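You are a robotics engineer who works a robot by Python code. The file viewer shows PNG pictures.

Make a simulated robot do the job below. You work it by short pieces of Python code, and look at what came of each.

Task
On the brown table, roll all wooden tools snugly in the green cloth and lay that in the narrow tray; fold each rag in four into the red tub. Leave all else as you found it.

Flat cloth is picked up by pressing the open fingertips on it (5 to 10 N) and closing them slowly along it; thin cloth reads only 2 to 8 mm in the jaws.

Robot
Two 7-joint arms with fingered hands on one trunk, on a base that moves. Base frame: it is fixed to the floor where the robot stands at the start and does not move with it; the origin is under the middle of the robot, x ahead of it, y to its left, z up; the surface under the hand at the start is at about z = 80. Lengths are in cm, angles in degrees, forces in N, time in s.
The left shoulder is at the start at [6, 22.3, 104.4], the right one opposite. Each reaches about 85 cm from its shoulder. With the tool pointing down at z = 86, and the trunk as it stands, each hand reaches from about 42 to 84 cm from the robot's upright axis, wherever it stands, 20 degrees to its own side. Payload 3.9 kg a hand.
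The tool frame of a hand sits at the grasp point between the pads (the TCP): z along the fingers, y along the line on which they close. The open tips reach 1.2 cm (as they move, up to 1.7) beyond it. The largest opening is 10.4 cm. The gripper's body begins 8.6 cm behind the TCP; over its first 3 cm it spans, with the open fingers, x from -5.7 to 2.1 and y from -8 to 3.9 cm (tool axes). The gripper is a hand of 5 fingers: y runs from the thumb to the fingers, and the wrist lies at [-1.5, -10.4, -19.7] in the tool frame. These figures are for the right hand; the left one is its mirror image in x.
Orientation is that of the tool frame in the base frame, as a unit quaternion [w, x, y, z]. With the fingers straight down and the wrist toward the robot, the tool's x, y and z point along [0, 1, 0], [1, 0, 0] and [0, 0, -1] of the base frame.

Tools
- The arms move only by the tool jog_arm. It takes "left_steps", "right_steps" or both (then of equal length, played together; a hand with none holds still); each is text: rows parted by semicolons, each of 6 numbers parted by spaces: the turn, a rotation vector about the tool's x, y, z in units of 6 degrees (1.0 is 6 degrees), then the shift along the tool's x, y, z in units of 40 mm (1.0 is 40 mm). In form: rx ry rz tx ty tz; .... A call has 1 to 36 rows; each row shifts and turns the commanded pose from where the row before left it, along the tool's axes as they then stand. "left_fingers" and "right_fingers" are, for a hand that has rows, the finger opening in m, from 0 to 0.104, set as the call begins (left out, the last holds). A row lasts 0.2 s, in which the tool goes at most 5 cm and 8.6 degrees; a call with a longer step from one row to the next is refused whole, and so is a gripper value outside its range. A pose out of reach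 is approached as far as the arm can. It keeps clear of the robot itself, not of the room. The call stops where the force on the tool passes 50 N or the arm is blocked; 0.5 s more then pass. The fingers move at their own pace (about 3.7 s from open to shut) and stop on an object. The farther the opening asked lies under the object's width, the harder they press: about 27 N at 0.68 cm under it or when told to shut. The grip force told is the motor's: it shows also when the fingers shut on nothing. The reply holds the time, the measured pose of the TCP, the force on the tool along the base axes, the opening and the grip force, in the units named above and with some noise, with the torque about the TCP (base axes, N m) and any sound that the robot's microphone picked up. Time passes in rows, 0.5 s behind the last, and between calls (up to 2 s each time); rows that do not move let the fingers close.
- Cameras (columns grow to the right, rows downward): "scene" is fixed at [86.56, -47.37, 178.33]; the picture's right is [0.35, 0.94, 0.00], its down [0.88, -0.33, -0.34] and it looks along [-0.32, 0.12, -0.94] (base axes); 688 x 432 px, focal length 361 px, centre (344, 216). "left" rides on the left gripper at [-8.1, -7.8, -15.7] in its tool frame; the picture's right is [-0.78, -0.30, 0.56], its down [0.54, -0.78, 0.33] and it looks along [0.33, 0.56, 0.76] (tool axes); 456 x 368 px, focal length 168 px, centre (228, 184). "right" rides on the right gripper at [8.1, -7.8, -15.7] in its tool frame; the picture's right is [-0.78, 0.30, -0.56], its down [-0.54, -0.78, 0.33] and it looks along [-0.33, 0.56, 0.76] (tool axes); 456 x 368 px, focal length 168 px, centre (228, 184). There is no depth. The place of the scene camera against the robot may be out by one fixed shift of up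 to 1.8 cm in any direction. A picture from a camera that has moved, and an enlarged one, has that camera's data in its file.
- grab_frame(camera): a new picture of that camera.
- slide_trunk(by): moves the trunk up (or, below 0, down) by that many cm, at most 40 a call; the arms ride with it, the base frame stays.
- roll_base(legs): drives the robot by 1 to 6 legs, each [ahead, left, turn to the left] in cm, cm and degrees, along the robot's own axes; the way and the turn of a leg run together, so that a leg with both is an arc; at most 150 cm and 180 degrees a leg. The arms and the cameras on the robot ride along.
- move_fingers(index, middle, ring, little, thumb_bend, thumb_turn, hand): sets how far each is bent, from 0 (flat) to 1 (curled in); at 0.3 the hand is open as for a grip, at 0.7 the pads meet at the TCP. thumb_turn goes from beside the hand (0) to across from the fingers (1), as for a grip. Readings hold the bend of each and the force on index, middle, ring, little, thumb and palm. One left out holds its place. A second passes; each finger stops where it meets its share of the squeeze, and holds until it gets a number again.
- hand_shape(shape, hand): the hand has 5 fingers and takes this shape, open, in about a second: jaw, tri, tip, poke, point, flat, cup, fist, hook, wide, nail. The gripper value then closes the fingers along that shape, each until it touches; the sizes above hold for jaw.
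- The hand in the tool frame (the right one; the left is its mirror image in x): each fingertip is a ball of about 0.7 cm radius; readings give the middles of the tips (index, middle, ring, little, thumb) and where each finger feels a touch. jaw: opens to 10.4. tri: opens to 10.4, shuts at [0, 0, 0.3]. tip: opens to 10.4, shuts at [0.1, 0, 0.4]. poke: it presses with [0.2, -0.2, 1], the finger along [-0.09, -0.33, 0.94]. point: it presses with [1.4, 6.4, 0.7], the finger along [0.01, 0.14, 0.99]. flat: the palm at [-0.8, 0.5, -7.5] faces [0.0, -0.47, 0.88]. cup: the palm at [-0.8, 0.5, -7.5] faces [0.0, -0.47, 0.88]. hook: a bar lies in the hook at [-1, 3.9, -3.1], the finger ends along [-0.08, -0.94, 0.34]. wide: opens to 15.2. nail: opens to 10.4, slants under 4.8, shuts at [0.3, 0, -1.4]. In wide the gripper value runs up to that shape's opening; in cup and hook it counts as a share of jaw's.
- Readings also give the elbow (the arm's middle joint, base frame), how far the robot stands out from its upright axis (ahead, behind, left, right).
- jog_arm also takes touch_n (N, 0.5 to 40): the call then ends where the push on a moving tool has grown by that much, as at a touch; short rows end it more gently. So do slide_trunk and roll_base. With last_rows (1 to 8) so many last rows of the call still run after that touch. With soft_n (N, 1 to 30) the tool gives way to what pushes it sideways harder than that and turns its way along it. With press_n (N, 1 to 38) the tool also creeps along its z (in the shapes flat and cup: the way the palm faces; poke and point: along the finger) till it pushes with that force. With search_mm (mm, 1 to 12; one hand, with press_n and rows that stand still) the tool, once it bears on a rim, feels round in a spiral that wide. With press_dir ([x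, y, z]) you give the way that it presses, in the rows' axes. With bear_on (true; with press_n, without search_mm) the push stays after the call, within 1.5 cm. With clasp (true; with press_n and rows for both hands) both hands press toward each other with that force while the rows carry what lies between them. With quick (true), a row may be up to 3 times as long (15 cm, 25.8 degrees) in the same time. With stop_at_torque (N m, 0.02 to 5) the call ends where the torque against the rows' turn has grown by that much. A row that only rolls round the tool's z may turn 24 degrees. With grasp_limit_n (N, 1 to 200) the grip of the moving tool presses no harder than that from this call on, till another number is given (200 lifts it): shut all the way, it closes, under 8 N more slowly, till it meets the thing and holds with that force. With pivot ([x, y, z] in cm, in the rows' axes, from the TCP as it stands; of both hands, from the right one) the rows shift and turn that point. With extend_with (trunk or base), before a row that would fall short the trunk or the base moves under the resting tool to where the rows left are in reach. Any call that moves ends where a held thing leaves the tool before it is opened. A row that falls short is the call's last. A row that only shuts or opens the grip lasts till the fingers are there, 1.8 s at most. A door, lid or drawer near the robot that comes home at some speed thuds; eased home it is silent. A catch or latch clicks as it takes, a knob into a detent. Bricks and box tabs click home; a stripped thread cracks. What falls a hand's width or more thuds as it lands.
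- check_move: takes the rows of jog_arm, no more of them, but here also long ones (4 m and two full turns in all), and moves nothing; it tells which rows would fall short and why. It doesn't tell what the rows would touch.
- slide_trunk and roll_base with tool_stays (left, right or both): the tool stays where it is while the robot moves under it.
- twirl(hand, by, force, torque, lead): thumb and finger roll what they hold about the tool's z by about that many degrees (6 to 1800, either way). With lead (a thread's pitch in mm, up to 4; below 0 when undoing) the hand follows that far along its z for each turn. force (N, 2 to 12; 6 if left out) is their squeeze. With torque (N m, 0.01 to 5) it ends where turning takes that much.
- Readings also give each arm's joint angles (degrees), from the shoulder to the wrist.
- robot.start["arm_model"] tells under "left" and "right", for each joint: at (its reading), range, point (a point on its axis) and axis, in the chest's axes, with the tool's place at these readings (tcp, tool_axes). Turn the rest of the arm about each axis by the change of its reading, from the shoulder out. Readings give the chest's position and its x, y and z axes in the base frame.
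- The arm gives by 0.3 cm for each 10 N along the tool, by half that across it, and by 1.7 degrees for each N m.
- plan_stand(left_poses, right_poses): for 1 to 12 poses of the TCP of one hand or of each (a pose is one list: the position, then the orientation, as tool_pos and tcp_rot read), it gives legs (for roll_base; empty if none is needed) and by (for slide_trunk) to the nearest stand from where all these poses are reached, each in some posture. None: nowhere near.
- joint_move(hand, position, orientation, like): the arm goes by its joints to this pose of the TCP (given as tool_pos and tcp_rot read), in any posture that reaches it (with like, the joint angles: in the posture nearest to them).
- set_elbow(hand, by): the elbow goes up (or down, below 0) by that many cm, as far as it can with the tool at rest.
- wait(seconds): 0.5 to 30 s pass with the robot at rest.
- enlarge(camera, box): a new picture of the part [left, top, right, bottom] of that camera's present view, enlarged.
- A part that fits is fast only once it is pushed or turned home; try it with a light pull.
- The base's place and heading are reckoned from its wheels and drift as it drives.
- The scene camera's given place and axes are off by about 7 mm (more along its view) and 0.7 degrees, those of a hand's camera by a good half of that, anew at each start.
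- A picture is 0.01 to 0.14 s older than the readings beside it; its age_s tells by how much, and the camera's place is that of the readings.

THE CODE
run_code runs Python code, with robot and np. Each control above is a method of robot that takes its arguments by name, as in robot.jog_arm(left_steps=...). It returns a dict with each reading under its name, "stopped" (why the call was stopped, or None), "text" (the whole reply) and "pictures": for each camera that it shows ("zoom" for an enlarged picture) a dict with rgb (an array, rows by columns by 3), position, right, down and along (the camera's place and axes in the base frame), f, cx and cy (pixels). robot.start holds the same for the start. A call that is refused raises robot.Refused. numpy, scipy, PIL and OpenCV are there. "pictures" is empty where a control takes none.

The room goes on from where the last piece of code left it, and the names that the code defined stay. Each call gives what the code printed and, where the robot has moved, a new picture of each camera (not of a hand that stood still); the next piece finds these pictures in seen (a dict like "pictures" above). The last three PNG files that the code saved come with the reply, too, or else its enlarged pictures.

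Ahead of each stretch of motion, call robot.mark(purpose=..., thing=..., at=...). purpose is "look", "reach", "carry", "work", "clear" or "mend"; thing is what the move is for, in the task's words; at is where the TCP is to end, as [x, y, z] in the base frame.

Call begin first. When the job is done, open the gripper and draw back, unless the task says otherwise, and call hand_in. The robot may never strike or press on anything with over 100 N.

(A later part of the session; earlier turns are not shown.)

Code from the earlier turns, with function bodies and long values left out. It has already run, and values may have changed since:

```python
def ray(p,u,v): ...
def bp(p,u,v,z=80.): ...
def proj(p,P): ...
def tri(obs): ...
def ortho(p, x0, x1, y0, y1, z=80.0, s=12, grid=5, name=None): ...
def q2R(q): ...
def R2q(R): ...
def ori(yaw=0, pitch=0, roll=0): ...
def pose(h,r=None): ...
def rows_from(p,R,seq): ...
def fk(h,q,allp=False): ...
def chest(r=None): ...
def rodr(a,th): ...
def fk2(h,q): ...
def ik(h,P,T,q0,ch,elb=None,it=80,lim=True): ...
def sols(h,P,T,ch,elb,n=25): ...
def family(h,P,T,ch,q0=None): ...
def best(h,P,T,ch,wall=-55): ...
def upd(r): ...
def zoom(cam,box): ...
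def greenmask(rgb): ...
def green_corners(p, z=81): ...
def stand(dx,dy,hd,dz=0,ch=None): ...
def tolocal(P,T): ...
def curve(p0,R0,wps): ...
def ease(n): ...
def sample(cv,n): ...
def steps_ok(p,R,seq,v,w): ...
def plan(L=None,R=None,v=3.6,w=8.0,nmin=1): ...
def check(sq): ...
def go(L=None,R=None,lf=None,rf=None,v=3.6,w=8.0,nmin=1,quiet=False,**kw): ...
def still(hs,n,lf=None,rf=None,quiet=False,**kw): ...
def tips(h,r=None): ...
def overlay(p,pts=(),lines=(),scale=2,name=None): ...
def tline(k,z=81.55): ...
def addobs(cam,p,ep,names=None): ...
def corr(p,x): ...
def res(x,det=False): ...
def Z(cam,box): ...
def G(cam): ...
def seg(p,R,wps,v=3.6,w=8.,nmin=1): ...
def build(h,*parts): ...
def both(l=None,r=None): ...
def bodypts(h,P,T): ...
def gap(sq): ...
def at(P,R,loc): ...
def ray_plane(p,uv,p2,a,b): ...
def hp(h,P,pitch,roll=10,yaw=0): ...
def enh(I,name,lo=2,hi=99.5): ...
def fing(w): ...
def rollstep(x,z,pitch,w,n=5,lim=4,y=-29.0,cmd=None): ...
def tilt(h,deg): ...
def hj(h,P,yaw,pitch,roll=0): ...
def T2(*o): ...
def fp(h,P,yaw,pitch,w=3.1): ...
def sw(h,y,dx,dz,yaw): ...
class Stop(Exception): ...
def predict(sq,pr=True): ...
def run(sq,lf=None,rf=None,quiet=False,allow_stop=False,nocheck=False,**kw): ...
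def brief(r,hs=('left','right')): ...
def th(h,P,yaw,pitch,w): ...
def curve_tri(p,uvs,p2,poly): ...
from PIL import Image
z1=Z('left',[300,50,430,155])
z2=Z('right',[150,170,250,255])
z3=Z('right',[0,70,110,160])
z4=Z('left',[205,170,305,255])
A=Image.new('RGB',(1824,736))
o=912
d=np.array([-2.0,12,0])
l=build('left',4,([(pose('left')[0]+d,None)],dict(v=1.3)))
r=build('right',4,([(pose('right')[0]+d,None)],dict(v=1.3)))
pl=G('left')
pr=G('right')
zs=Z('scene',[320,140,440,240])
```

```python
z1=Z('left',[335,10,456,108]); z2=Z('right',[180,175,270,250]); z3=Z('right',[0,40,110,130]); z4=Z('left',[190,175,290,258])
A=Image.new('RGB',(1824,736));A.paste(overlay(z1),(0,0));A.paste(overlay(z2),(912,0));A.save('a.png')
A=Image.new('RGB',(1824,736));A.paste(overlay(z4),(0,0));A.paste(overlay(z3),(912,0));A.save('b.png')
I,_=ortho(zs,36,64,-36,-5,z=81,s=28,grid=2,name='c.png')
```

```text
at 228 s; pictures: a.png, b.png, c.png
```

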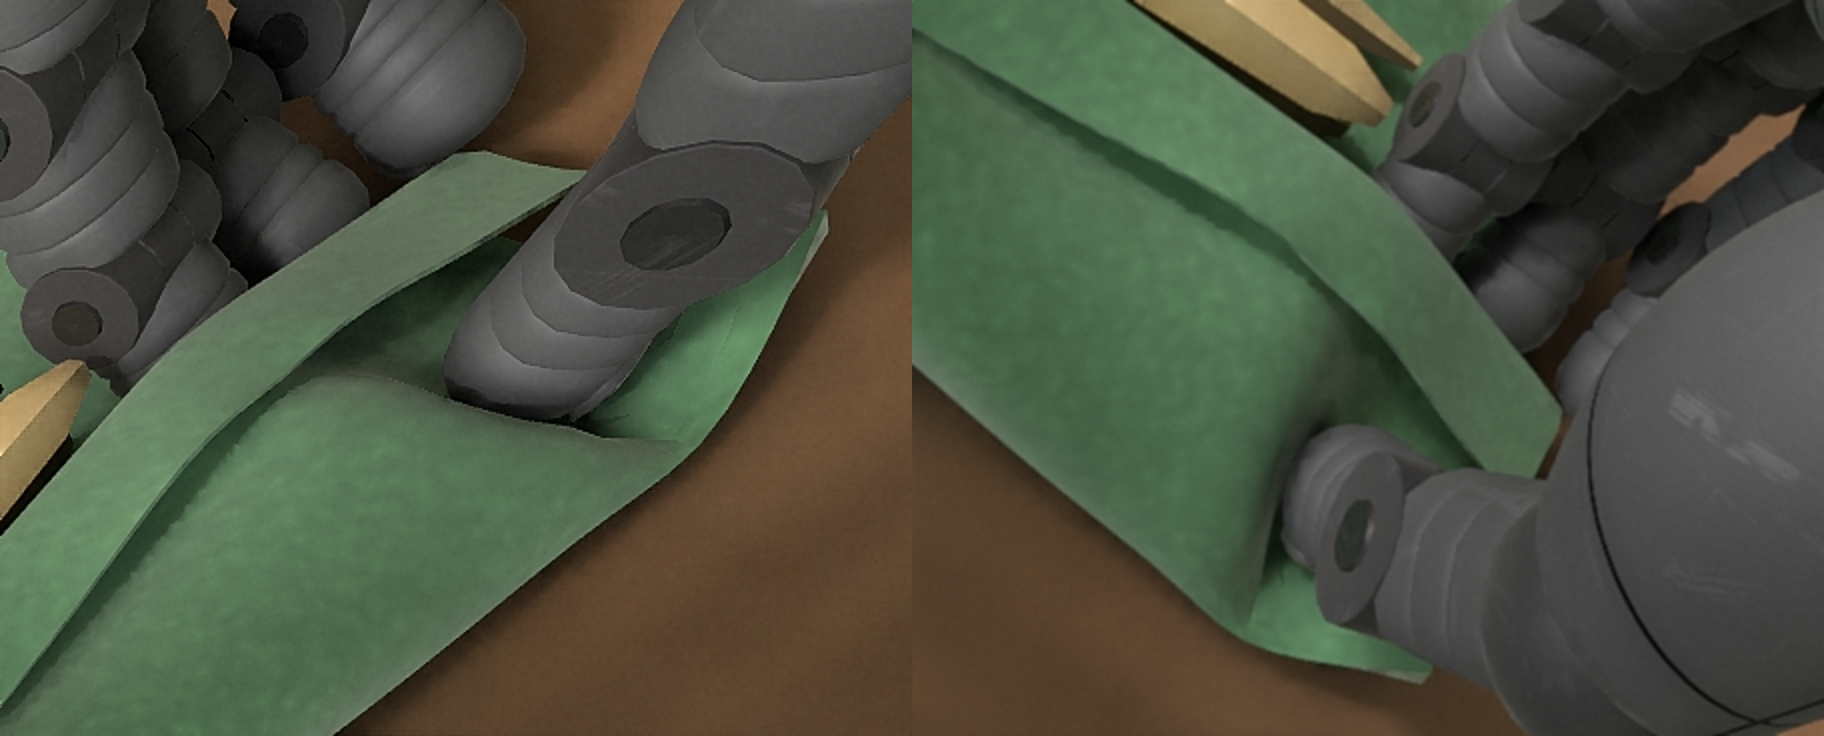

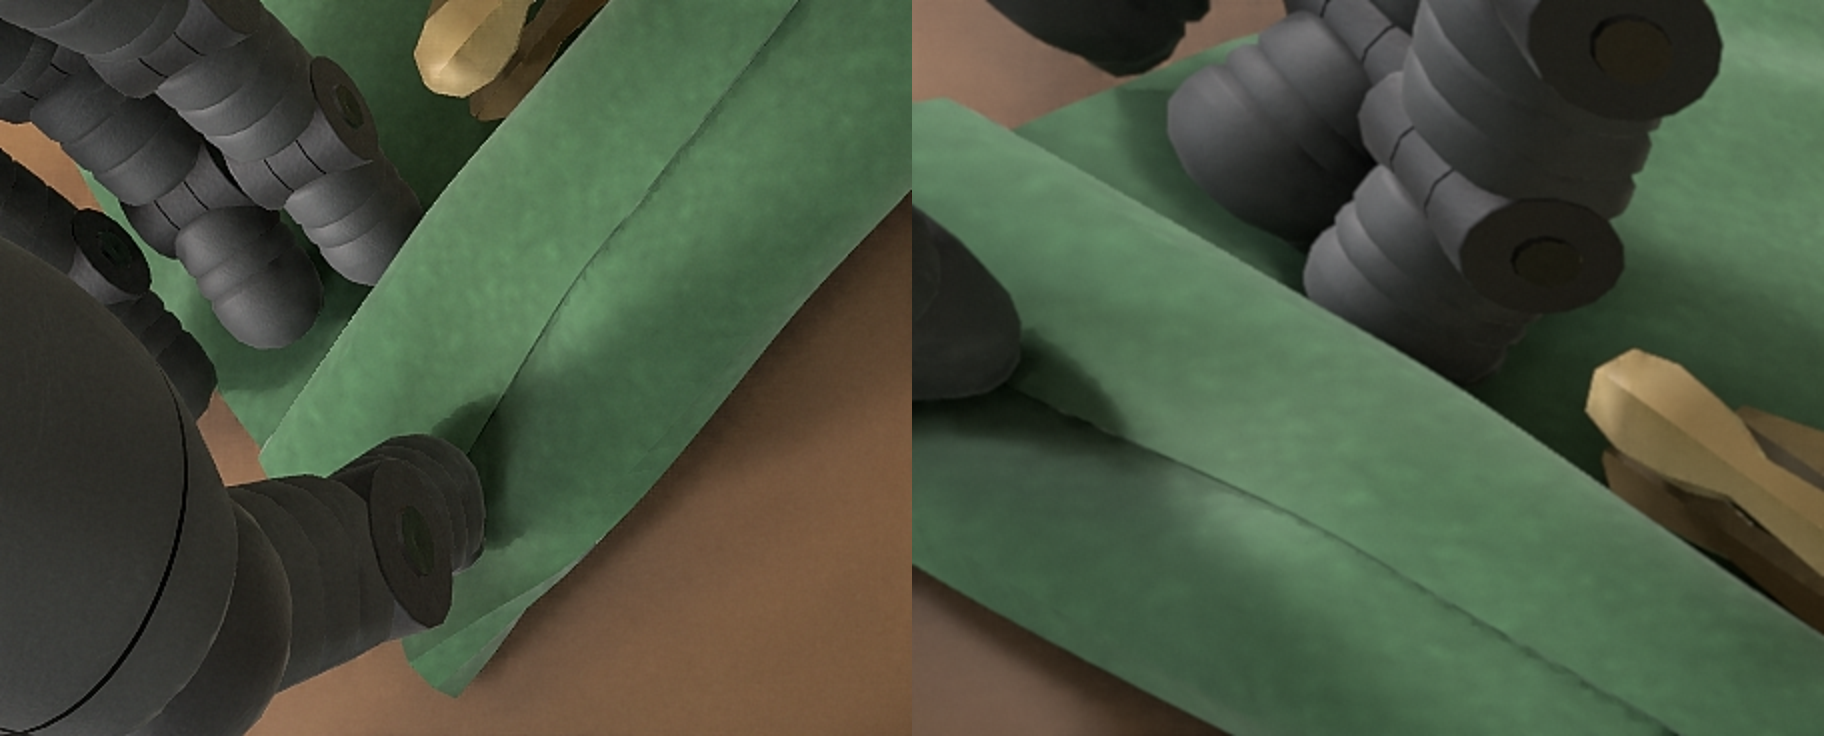

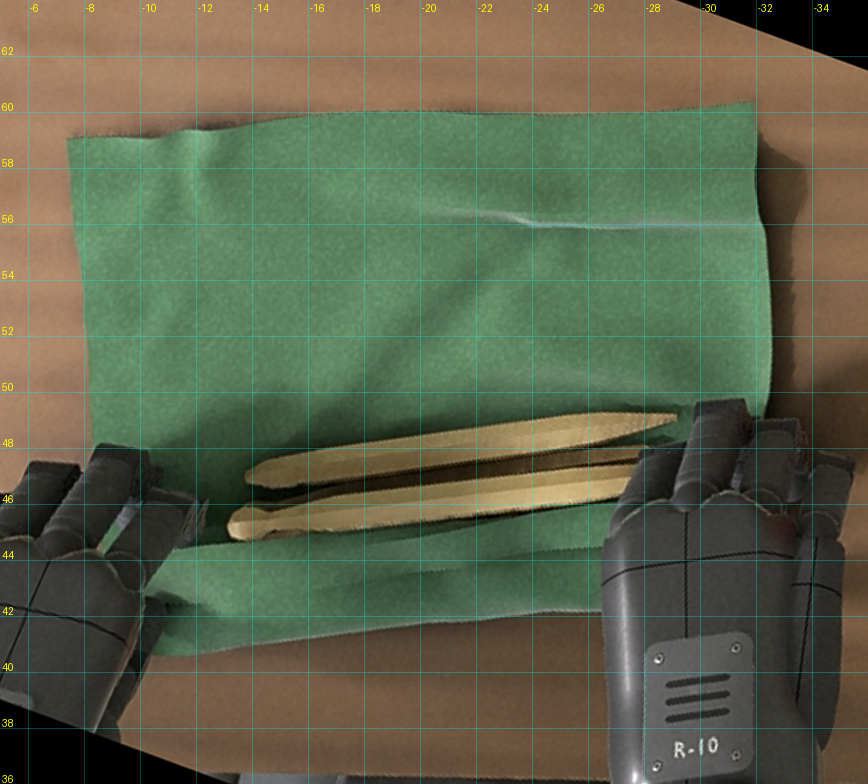

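```python
robot.mark(purpose='work',thing='green cloth',at=[45.5,-10.7,83.8])
l=build('left',([(pose('left')[0]+[0,0,.25],None)],{}),7);r=build('right',([(pose('right')[0]+[0,0,.3],None)],{}),7)
run(both(l,r),lf=0,rf=0,grasp_limit_n=12)
pL=pose('left')[0];pR=pose('right')[0]
go(L=[(pL+[.3,.1,1.3],None),(pL+[1.4,.2,2.5],None)],R=[(pR+[.3,-.1,1.3],None),(pR+[1.4,-.2,2.5],None)],v=.8)
def look(sb=[320,140,440,240],lb=[170,0,456,260],rb=[0,20,290,260]):
    global pl,pr,zs
    pl=Z('left',lb);pr=Z('right',rb);zs=Z('scene',sb)
    overlay(pl,name='a.png');overlay(pr,name='b.png');overlay(zs,name='c.png')
look()
```

```text
t 231.0 stopped: None 
  left pos [44.17, -10.79, 81.44] F [0.6, 0.5, 0.3] w 0.68 gf 12.0 ff [0.1, 0.1, 0.1, 0.0, 0.0, 0.0] elb [35.4, 22.6, 105.8] q [58, 34, -91, 115, 24, -81, 86]
  right pos [45.68, -30.82, 81.37] F [-0.9, 0.1, -0.4] w 0.65 gf 12.5 ff [0.1, 0.0, 0.0, 0.0, 0.0, 0.0] elb [10.3, -44.5, 91.8] q [18, 18, -28, 108, 17, -80, 15]
t 232.7 stopped: None 
  left pos [45.57, -10.61, 83.96] F [0.2, 0.1, -0.2] w 0.65 gf 12.2 ff [0.0, 0.0, 0.0, 0.1, 0.1, 0.1] elb [35.9, 22.9, 107.1] q [60, 34, -88, 115, 28, -82, 83]
  right pos [47.15, -31.04, 83.83] F [-1.2, 0.4, -0.5] w 0.65 gf 12.3 ff [0.1, 0.0, 0.1, 0.1, 0.0, 0.0] elb [12.3, -44.5, 92.5] q [22, 18, -27, 107, 18, -84, 15]
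at 233 s; pictures: scene, right, left, a.png, b.png, c.png
```

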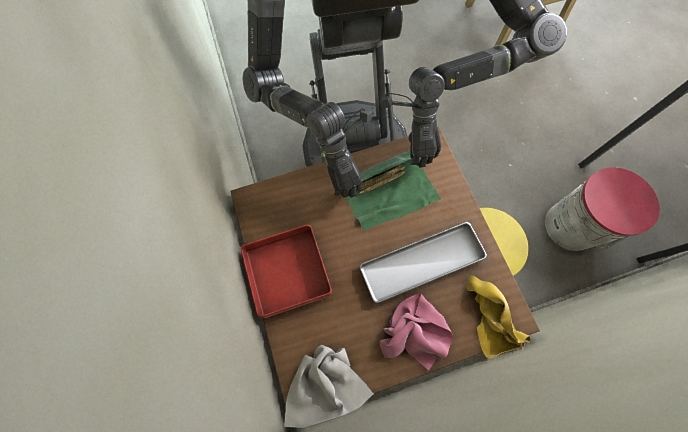

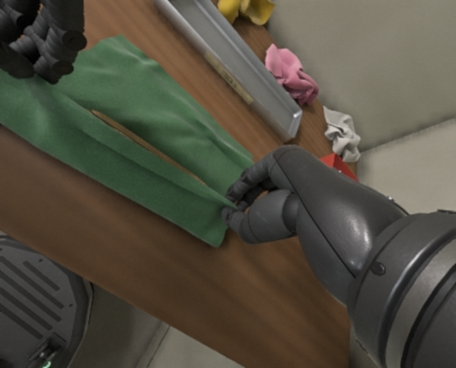

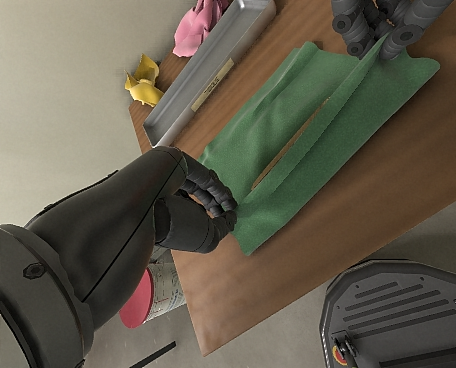

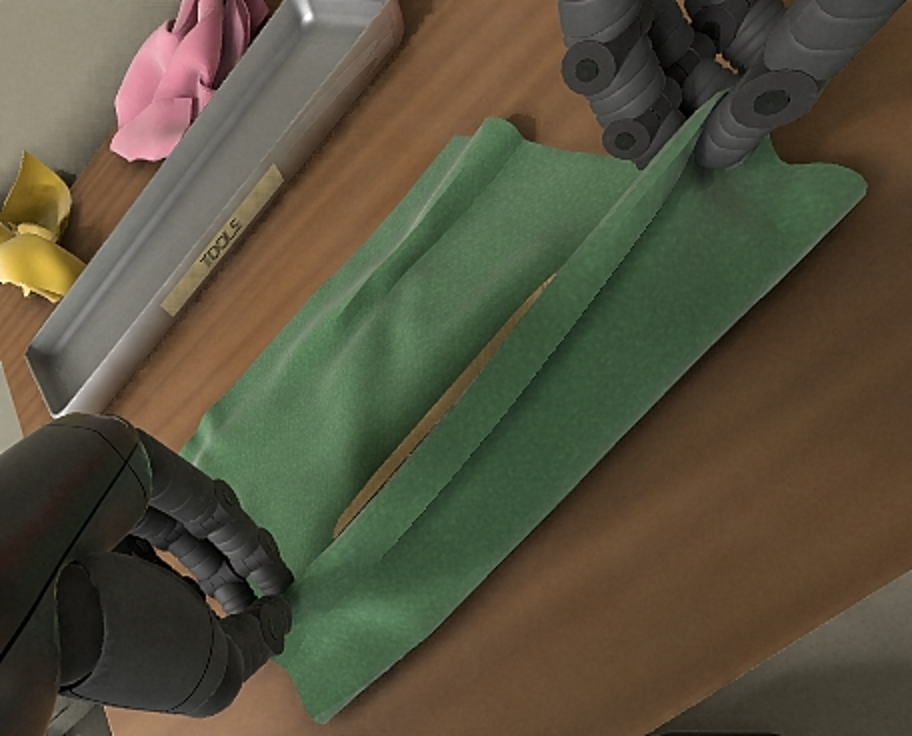

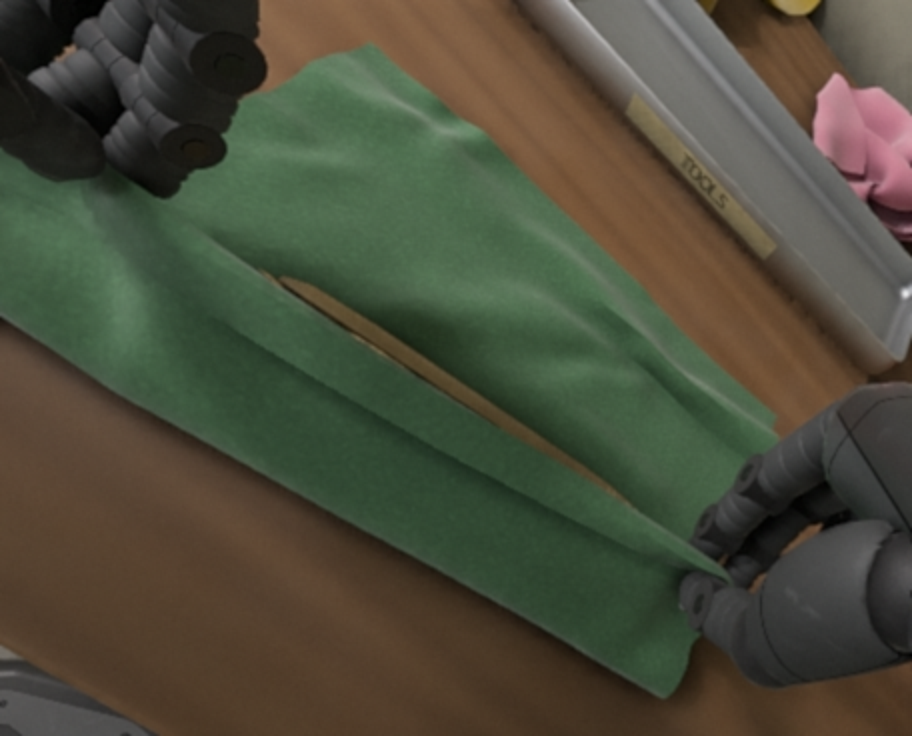

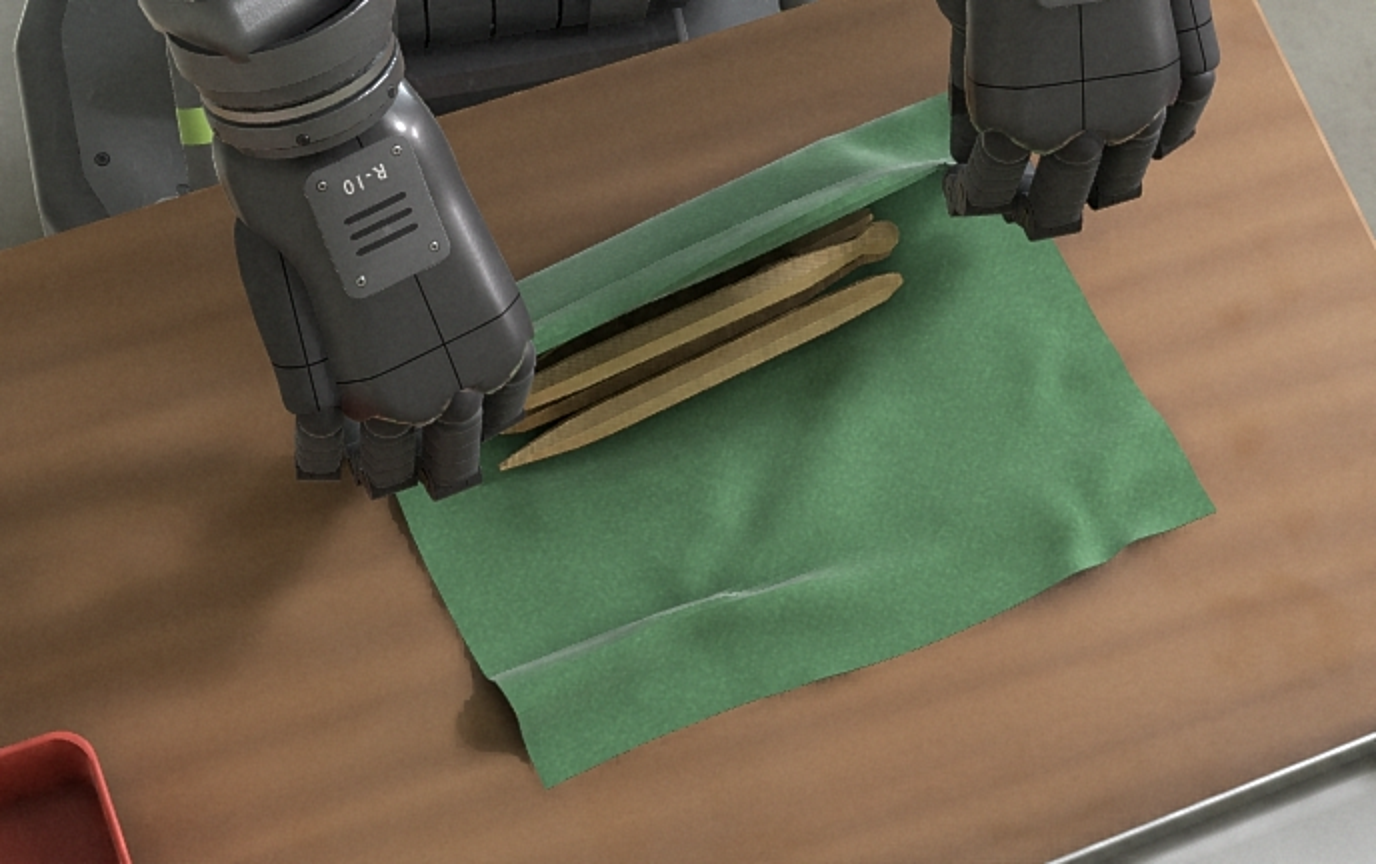

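```python
pL=pose('left')[0];pR=pose('right')[0]
robot.mark(purpose='work',thing='green cloth',at=[49.2,-10.5,84.0])
go(L=[(np.array([47.4,-10.5,84.5]),None),(np.array([49.2,-10.5,84.0]),None)],R=[(np.array([48.9,-31.1,84.5]),None),(np.array([50.5,-31.1,84.0]),None)],v=.6)
look()
```

```text
t 234.9 stopped: None 
  left pos [49.23, -10.46, 84.04] F [0.4, -0.3, 0.2] w 0.65 gf 11.6 ff [0.1, 0.0, 0.0, 0.0, 0.0, 0.1] elb [36.4, 22.7, 108.0] q [62, 34, -87, 109, 31, -77, 79]
  right pos [50.5, -31.05, 83.97] F [-1.0, 0.9, 0.0] w 0.65 gf 12.4 ff [0.0, 0.0, 0.0, 0.1, 0.0, 0.0] elb [15.0, -43.7, 93.5] q [26, 15, -28, 100, 19, -82, 13]
at 235 s; pictures: scene, right, left, a.png, b.png, c.png
```

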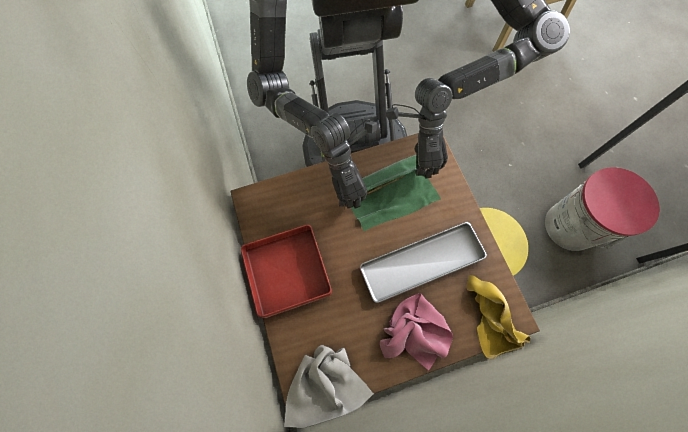

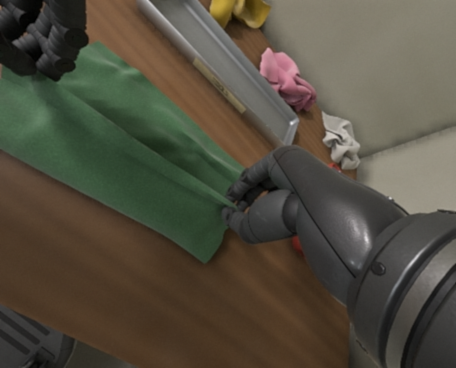

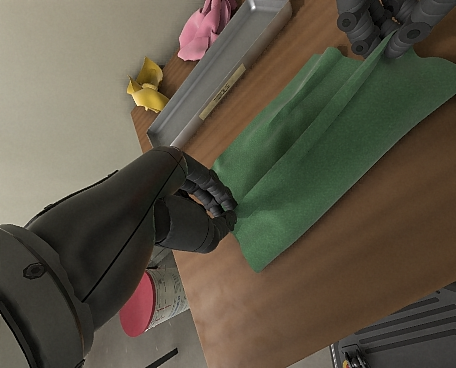

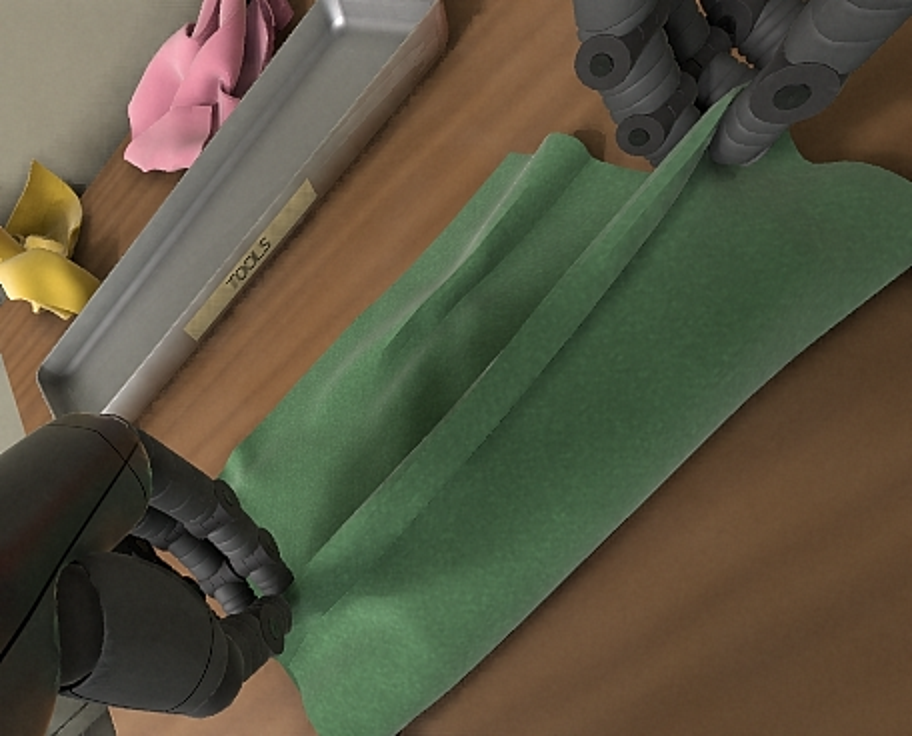

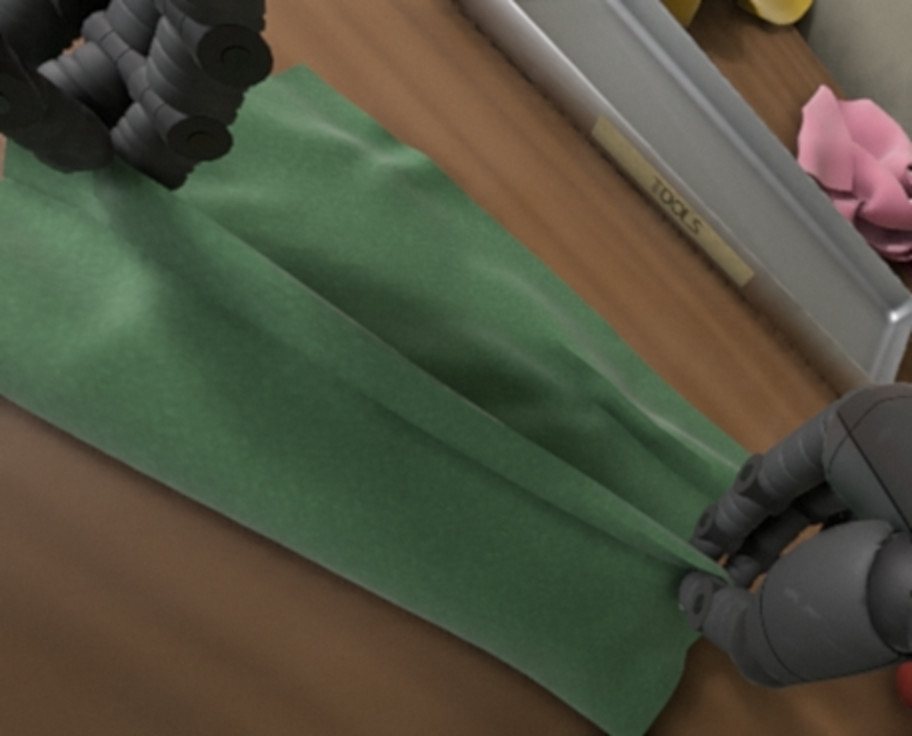

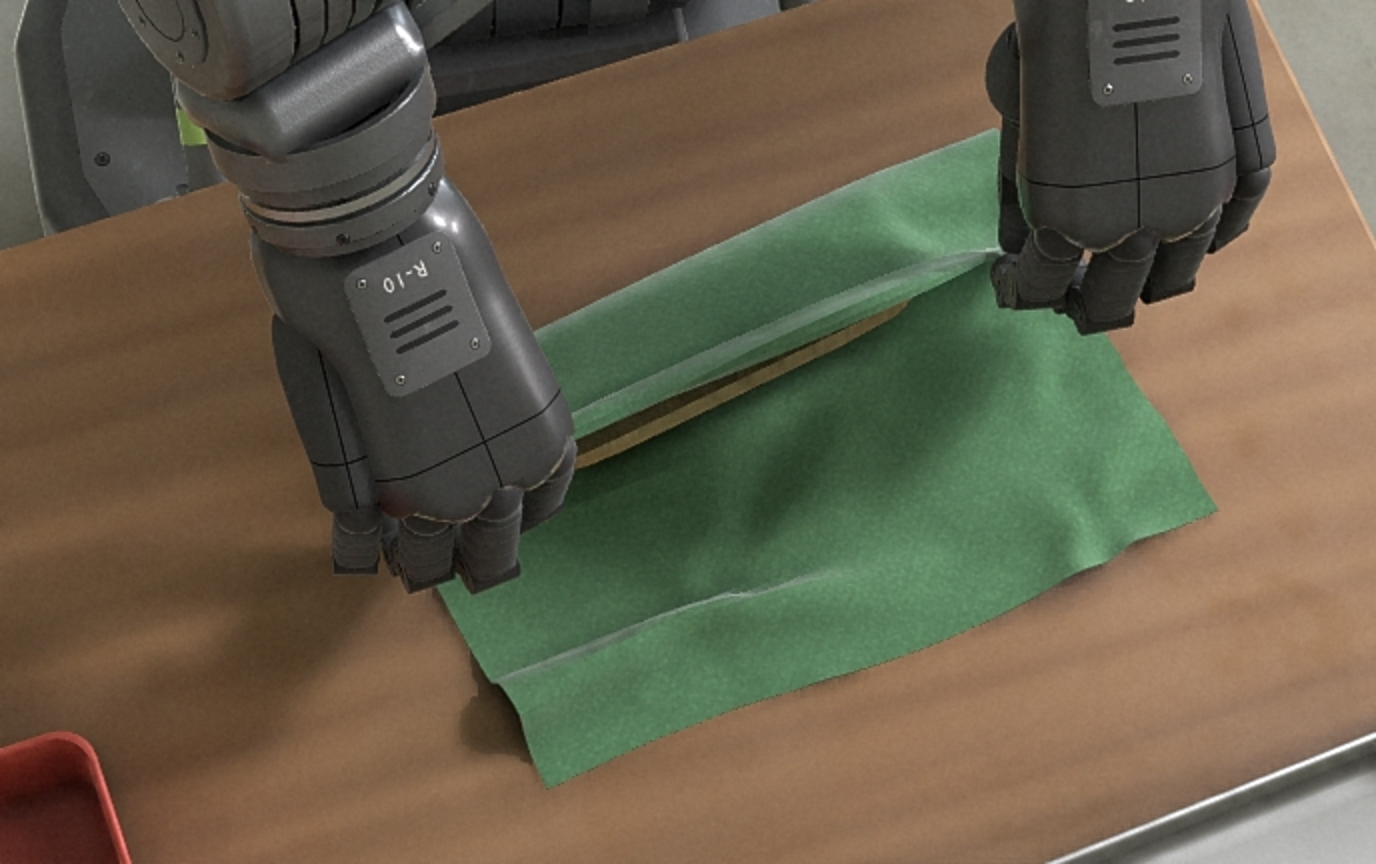

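```python
I1,_=ortho(zs,38,62,-36,-5,z=80.8,s=28,grid=2,name='a.png')
print('front tool',[bp(zs,u/2,v/2,80.7).round(1) for u,v in [(905,312),(800,368),(700,418),(590,465)]])
print('rear',[bp(zs,u/2,v/2,81.5).round(1) for u,v in [(995,128),(870,175),(700,250),(540,327)]])
print('rear from L cam',[bp(pl,u/2,v/2,80.6).round(1) for u,v in [(400,733),(520,620),(650,495),(770,380),(905,272)]])
print('fold',[bp(zs,u/2,v/2,84).round(1) for u,v in [(995,250),(880,283),(750,340),(580,412)]])
```

```text
front tool [array([ 48.6, -14. ,  80.7]), array([ 49.3, -18.2,  80.7]), array([ 49.8, -22.1,  80.7]), array([ 50.1, -26.2,  80.7])]
rear [array([43.5, -8.6, 81.5]), array([ 43.7, -13.4,  81.5]), array([ 44.3, -20. ,  81.5]), array([ 45.1, -26.1,  81.5])]
rear from L cam [array([ 43.6, -10.8,  80.6]), array([ 44.2, -16.8,  80.6]), array([ 44.7, -22.6,  80.6]), array([ 45.2, -27.4,  80.6]), array([ 45.2, -31.6,  80.6])]
fold [array([ 48.8, -11.4,  84. ]), array([ 48.6, -15.5,  84. ]), array([ 49. , -20.4,  84. ]), array([ 49.5, -26.6,  84. ])]
at 235 s; pictures: a.png
```

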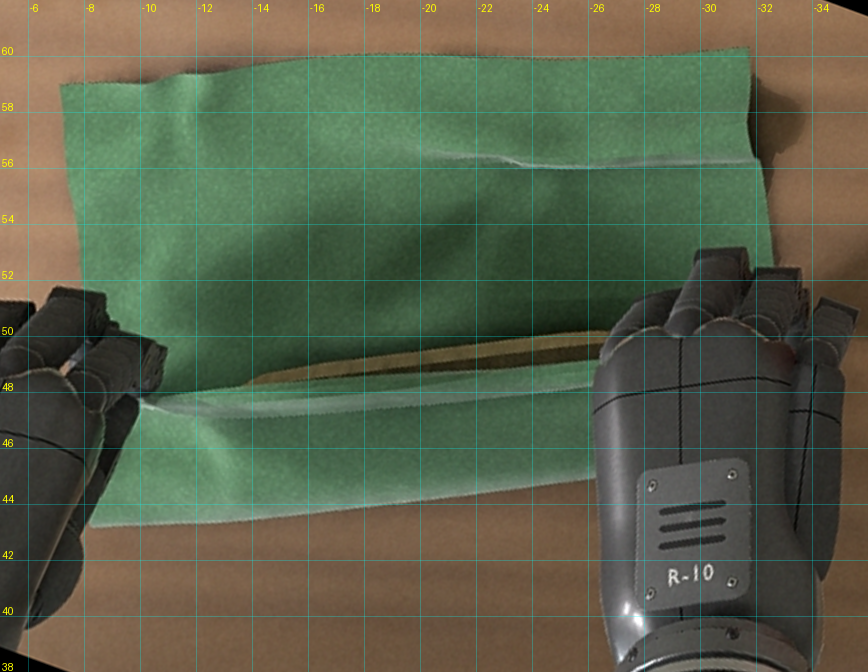

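```python
robot.mark(purpose='work',thing='green cloth',at=[49.6,-10.4,81.6])
go(L=[(np.array([50.2,-10.4,83.2]),None),(np.array([50.5,-10.35,82.1]),None),(np.array([50.2,-10.35,81.6]),None),(np.array([49.6,-10.35,81.55]),None)],
   R=[(np.array([51.7,-31.15,83.2]),None),(np.array([52.1,-31.2,82.1]),None),(np.array([51.8,-31.2,81.6]),None),(np.array([51.2,-31.2,81.55]),None)],v=.5)
look()
```

```text
t 237.2 stopped: None 
  left pos [49.58, -10.38, 81.57] F [0.6, -1.1, 0.1] w 0.65 gf 12.1 ff [0.1, 0.1, 0.0, 0.0, 0.0, 0.0] elb [35.9, 22.5, 106.9] q [60, 34, -88, 106, 28, -74, 79]
  right pos [51.17, -31.18, 81.55] F [-0.9, 1.9, -0.2] w 0.65 gf 11.9 ff [0.0, 0.0, 0.0, 0.0, 0.1, 0.0] elb [14.7, -43.4, 93.2] q [26, 15, -28, 96, 18, -78, 12]
at 237 s; pictures: scene, right, left, a.png, b.png, c.png
```

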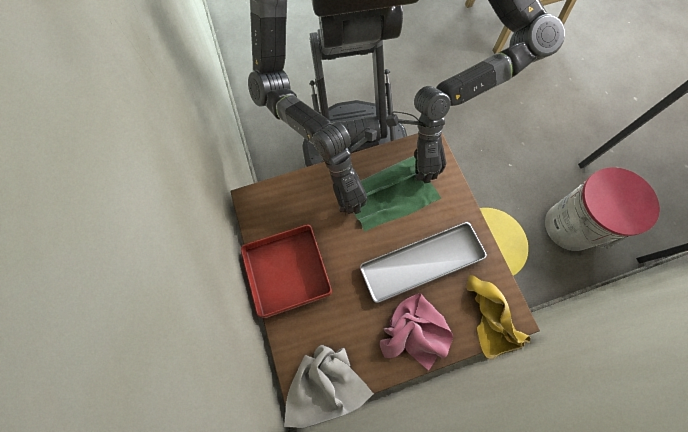

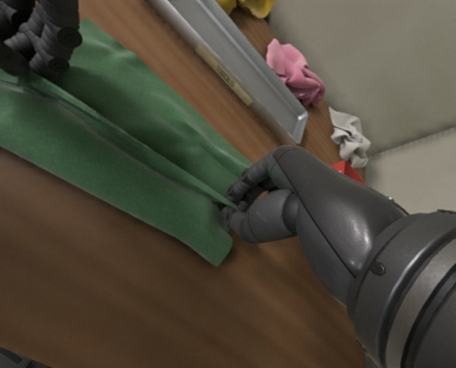

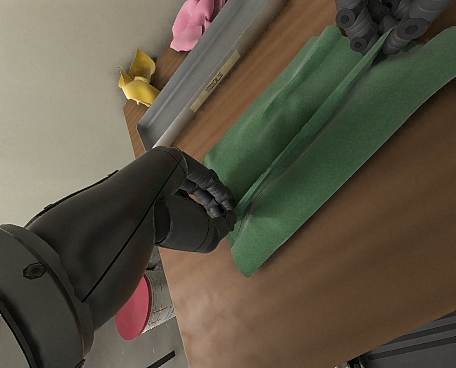

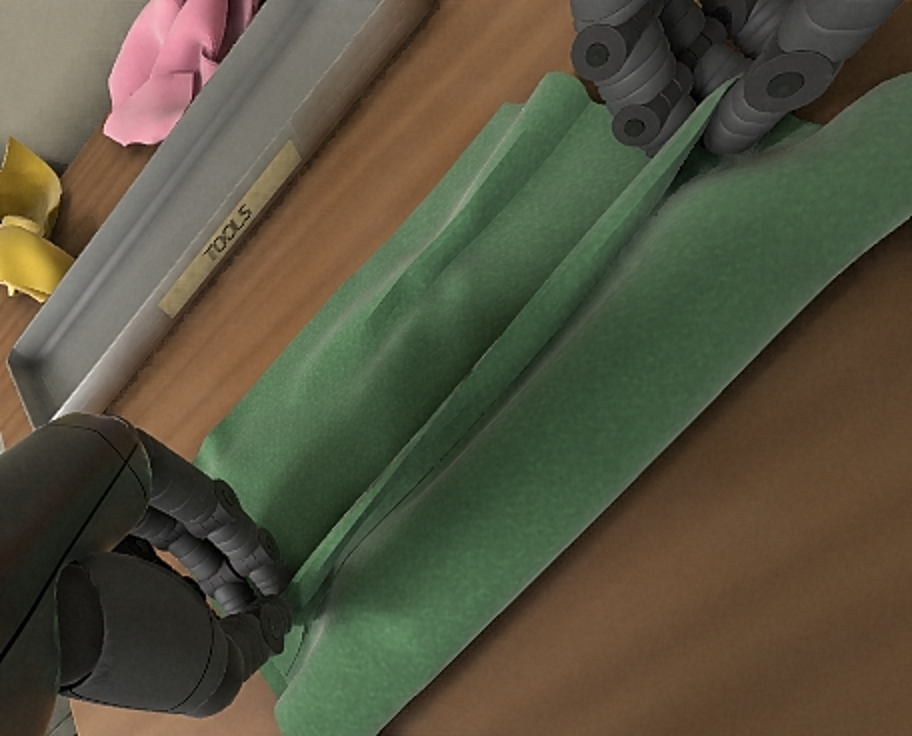

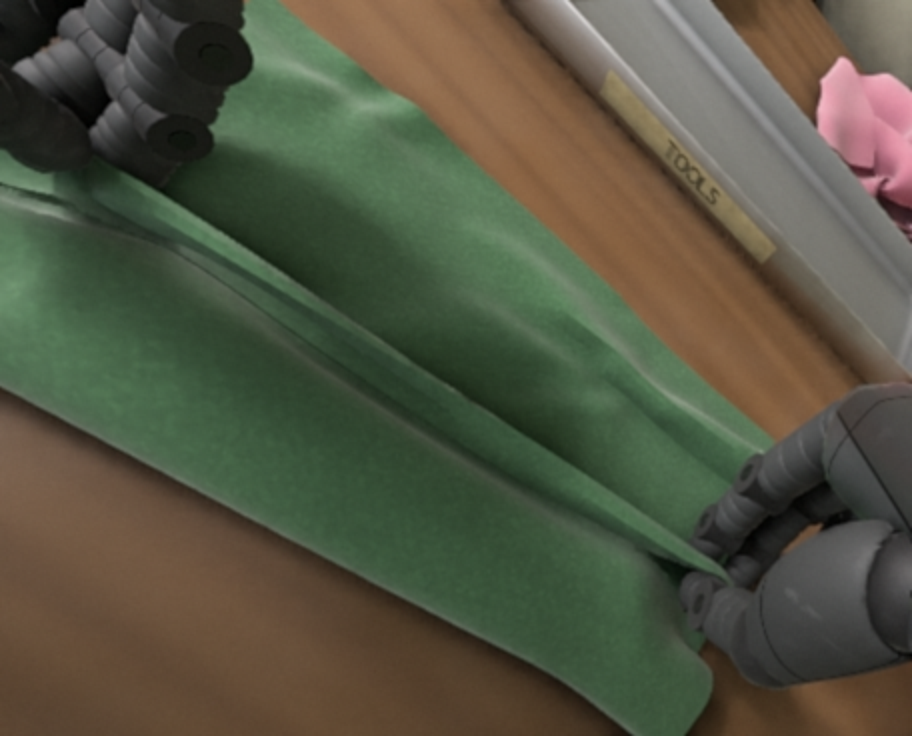

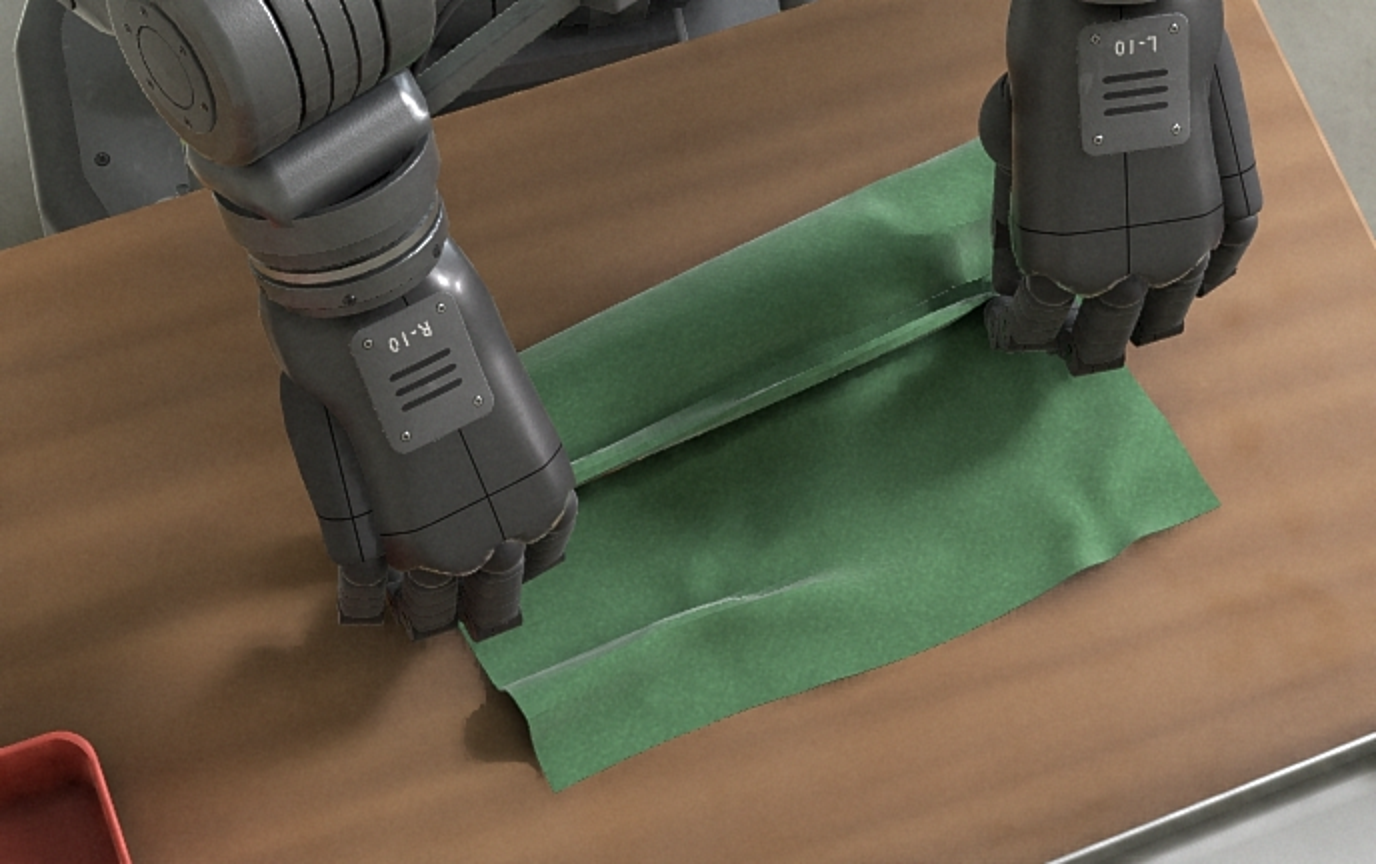

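```python
zb=Z('scene',[362,165,410,200]);overlay(zb,name='b.png')
I1,_=ortho(zs,38,62,-36,-5,z=81.3,s=28,grid=2,name='a.png')
print('rear',[bp(zs,u/2,v/2,81.8).round(1) for u,v in [(978,140),(860,192),(700,265),(522,352)]])
print('rear from L cam',[bp(pl,u/2,v/2,80.6).round(1) for u,v in [(380,735),(520,600),(650,470),(770,335),(905,222)]])
print('fold',curve_tri(pl,[(320,555),(380,478),(450,395),(530,305),(620,205),(700,110)],zs,[(990,293),(900,330),(800,376),(700,418),(620,448),(572,468)]))
```

```text
rear [array([43.8, -9.4, 81.8]), array([ 44.3, -14. ,  81.8]), array([ 45. , -20.3,  81.8]), array([ 45.9, -27.1,  81.8])]
rear from L cam [array([ 44. , -10.9,  80.6]), array([ 44.6, -17.2,  80.6]), array([ 45.2, -22.4,  80.6]), array([ 46. , -27. ,  80.6]), array([ 46. , -30.8,  80.6])]
fold [([49.6, -13.35, 82.16], np.float64(0.2)), ([50.03, -16.74, 82.52], np.float64(0.5)), ([50.4, -20.19, 82.7], np.float64(0.1)), ([50.67, -23.67, 82.88], np.float64(0.3)), ([50.91, -27.15, 83.06], np.float64(0.3)), ([50.26, -28.71, 84.66], np.float64(49.8))]
at 237 s; pictures: b.png, a.png
```

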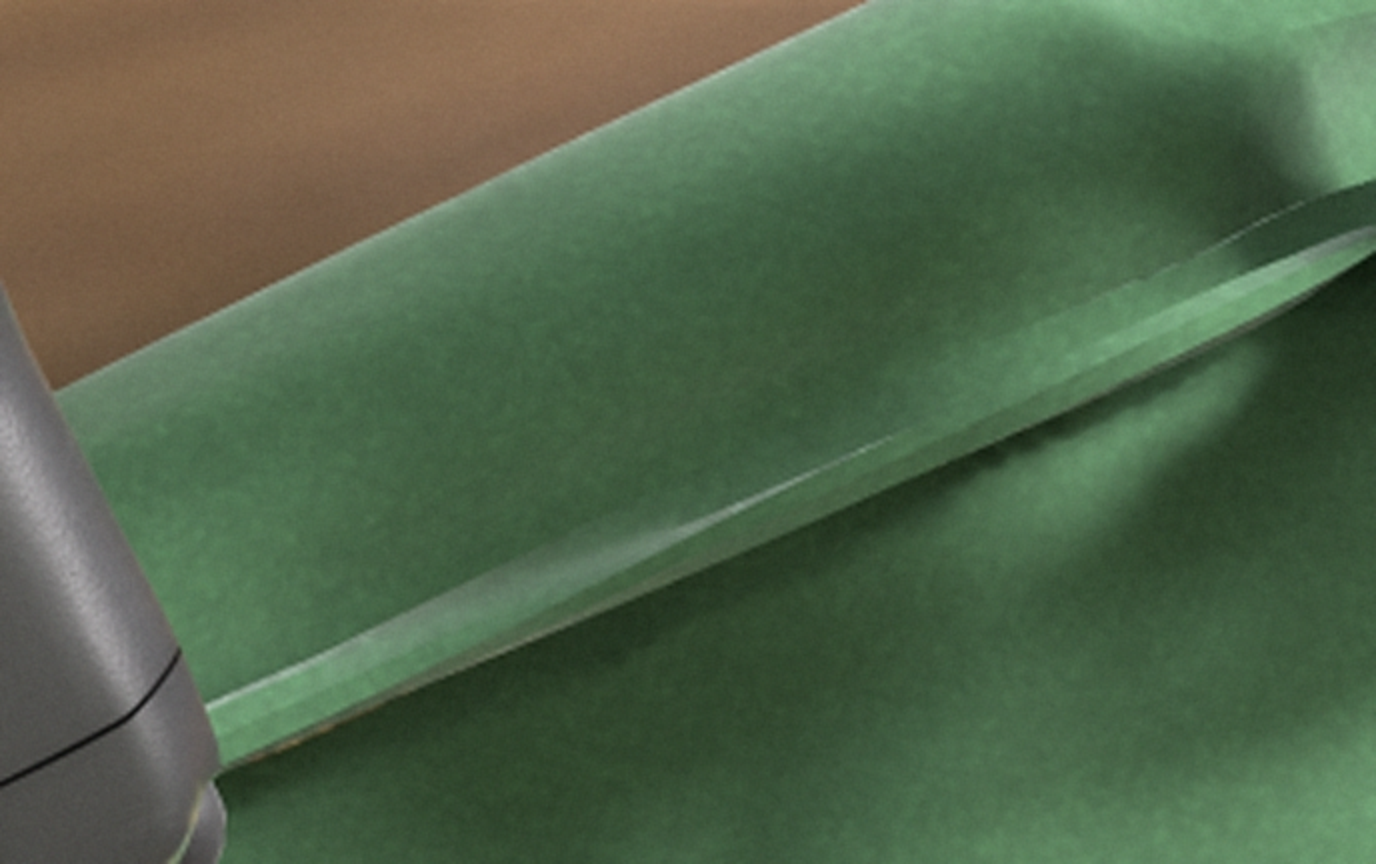

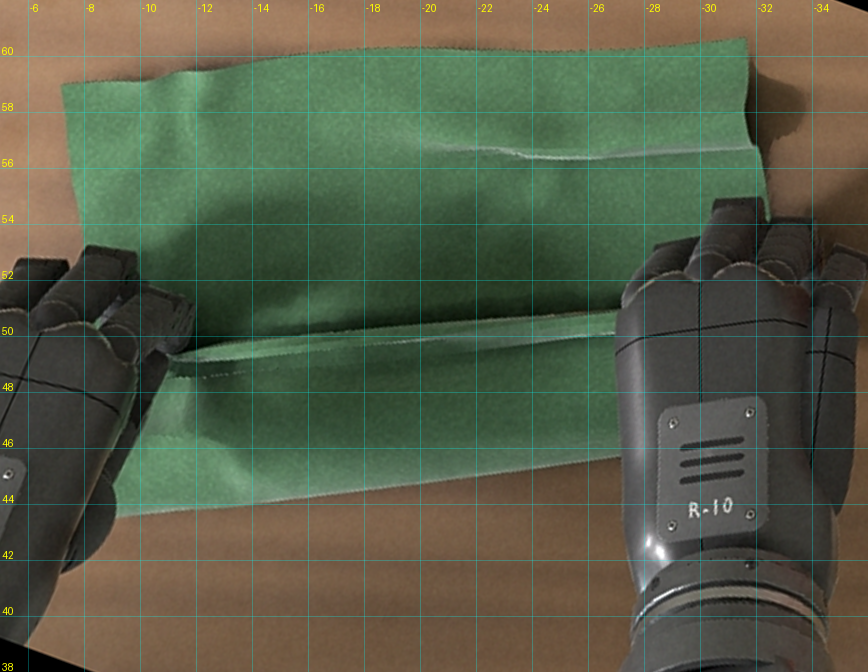

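```python
robot.mark(purpose='work',thing='green cloth',at=[48.7,-10.3,81.55])
go(L=[(np.array([50.8,-10.3,81.9]),None),(np.array([51.4,-10.3,81.6]),None)],
   R=[(np.array([52.7,-31.25,81.9]),None),(np.array([53.4,-31.25,81.6]),None)],v=.5)
zs0=Z('scene',[320,140,440,240]);I0,_=ortho(zs0,38,62,-36,-5,z=81.3,s=28,grid=2)
go(L=[(np.array([48.7,-10.3,81.55]),None)],R=[(np.array([50.2,-31.27,81.55]),None)],v=.5)
look()
I1,_=ortho(zs,38,62,-36,-5,z=81.3,s=28,grid=2)
A=Image.new('RGB',(I1.width*2,I1.height));A.paste(I0,(0,0));A.paste(I1,(I1.width,0));A.save('c.png')
```

```text
t 239.0 stopped: None 
  left pos [51.37, -10.32, 81.56] F [0.2, -2.1, 0.2] w 0.65 gf 11.8 ff [0.0, 0.1, 0.0, 0.1, 0.1, 0.0] elb [36.4, 22.2, 107.4] q [61, 33, -88, 102, 30, -72, 77]
  right pos [53.42, -31.2, 81.63] F [-1.4, 3.0, -0.1] w 0.65 gf 11.8 ff [0.2, 0.1, 0.0, 0.0, 0.0, 0.0] elb [16.6, -42.8, 94.0] q [29, 13, -28, 90, 19, -76, 11]
t 241.1 stopped: None 
  left pos [48.82, -10.34, 81.54] F [0.6, -2.6, 0.5] w 0.62 gf 12.0 ff [0.1, 0.1, 0.0, 0.1, 0.1, 0.0] elb [35.9, 22.6, 106.9] q [60, 34, -89, 107, 28, -75, 80]
  right pos [50.24, -31.28, 81.5] F [-0.5, 2.8, 0.4] w 0.65 gf 12.1 ff [0.1, 0.0, 0.0, 0.0, 0.1, 0.0] elb [13.9, -43.6, 92.9] q [24, 16, -28, 98, 18, -78, 13]
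at 241 s; pictures: scene, right, left, a.png, b.png, c.png
```

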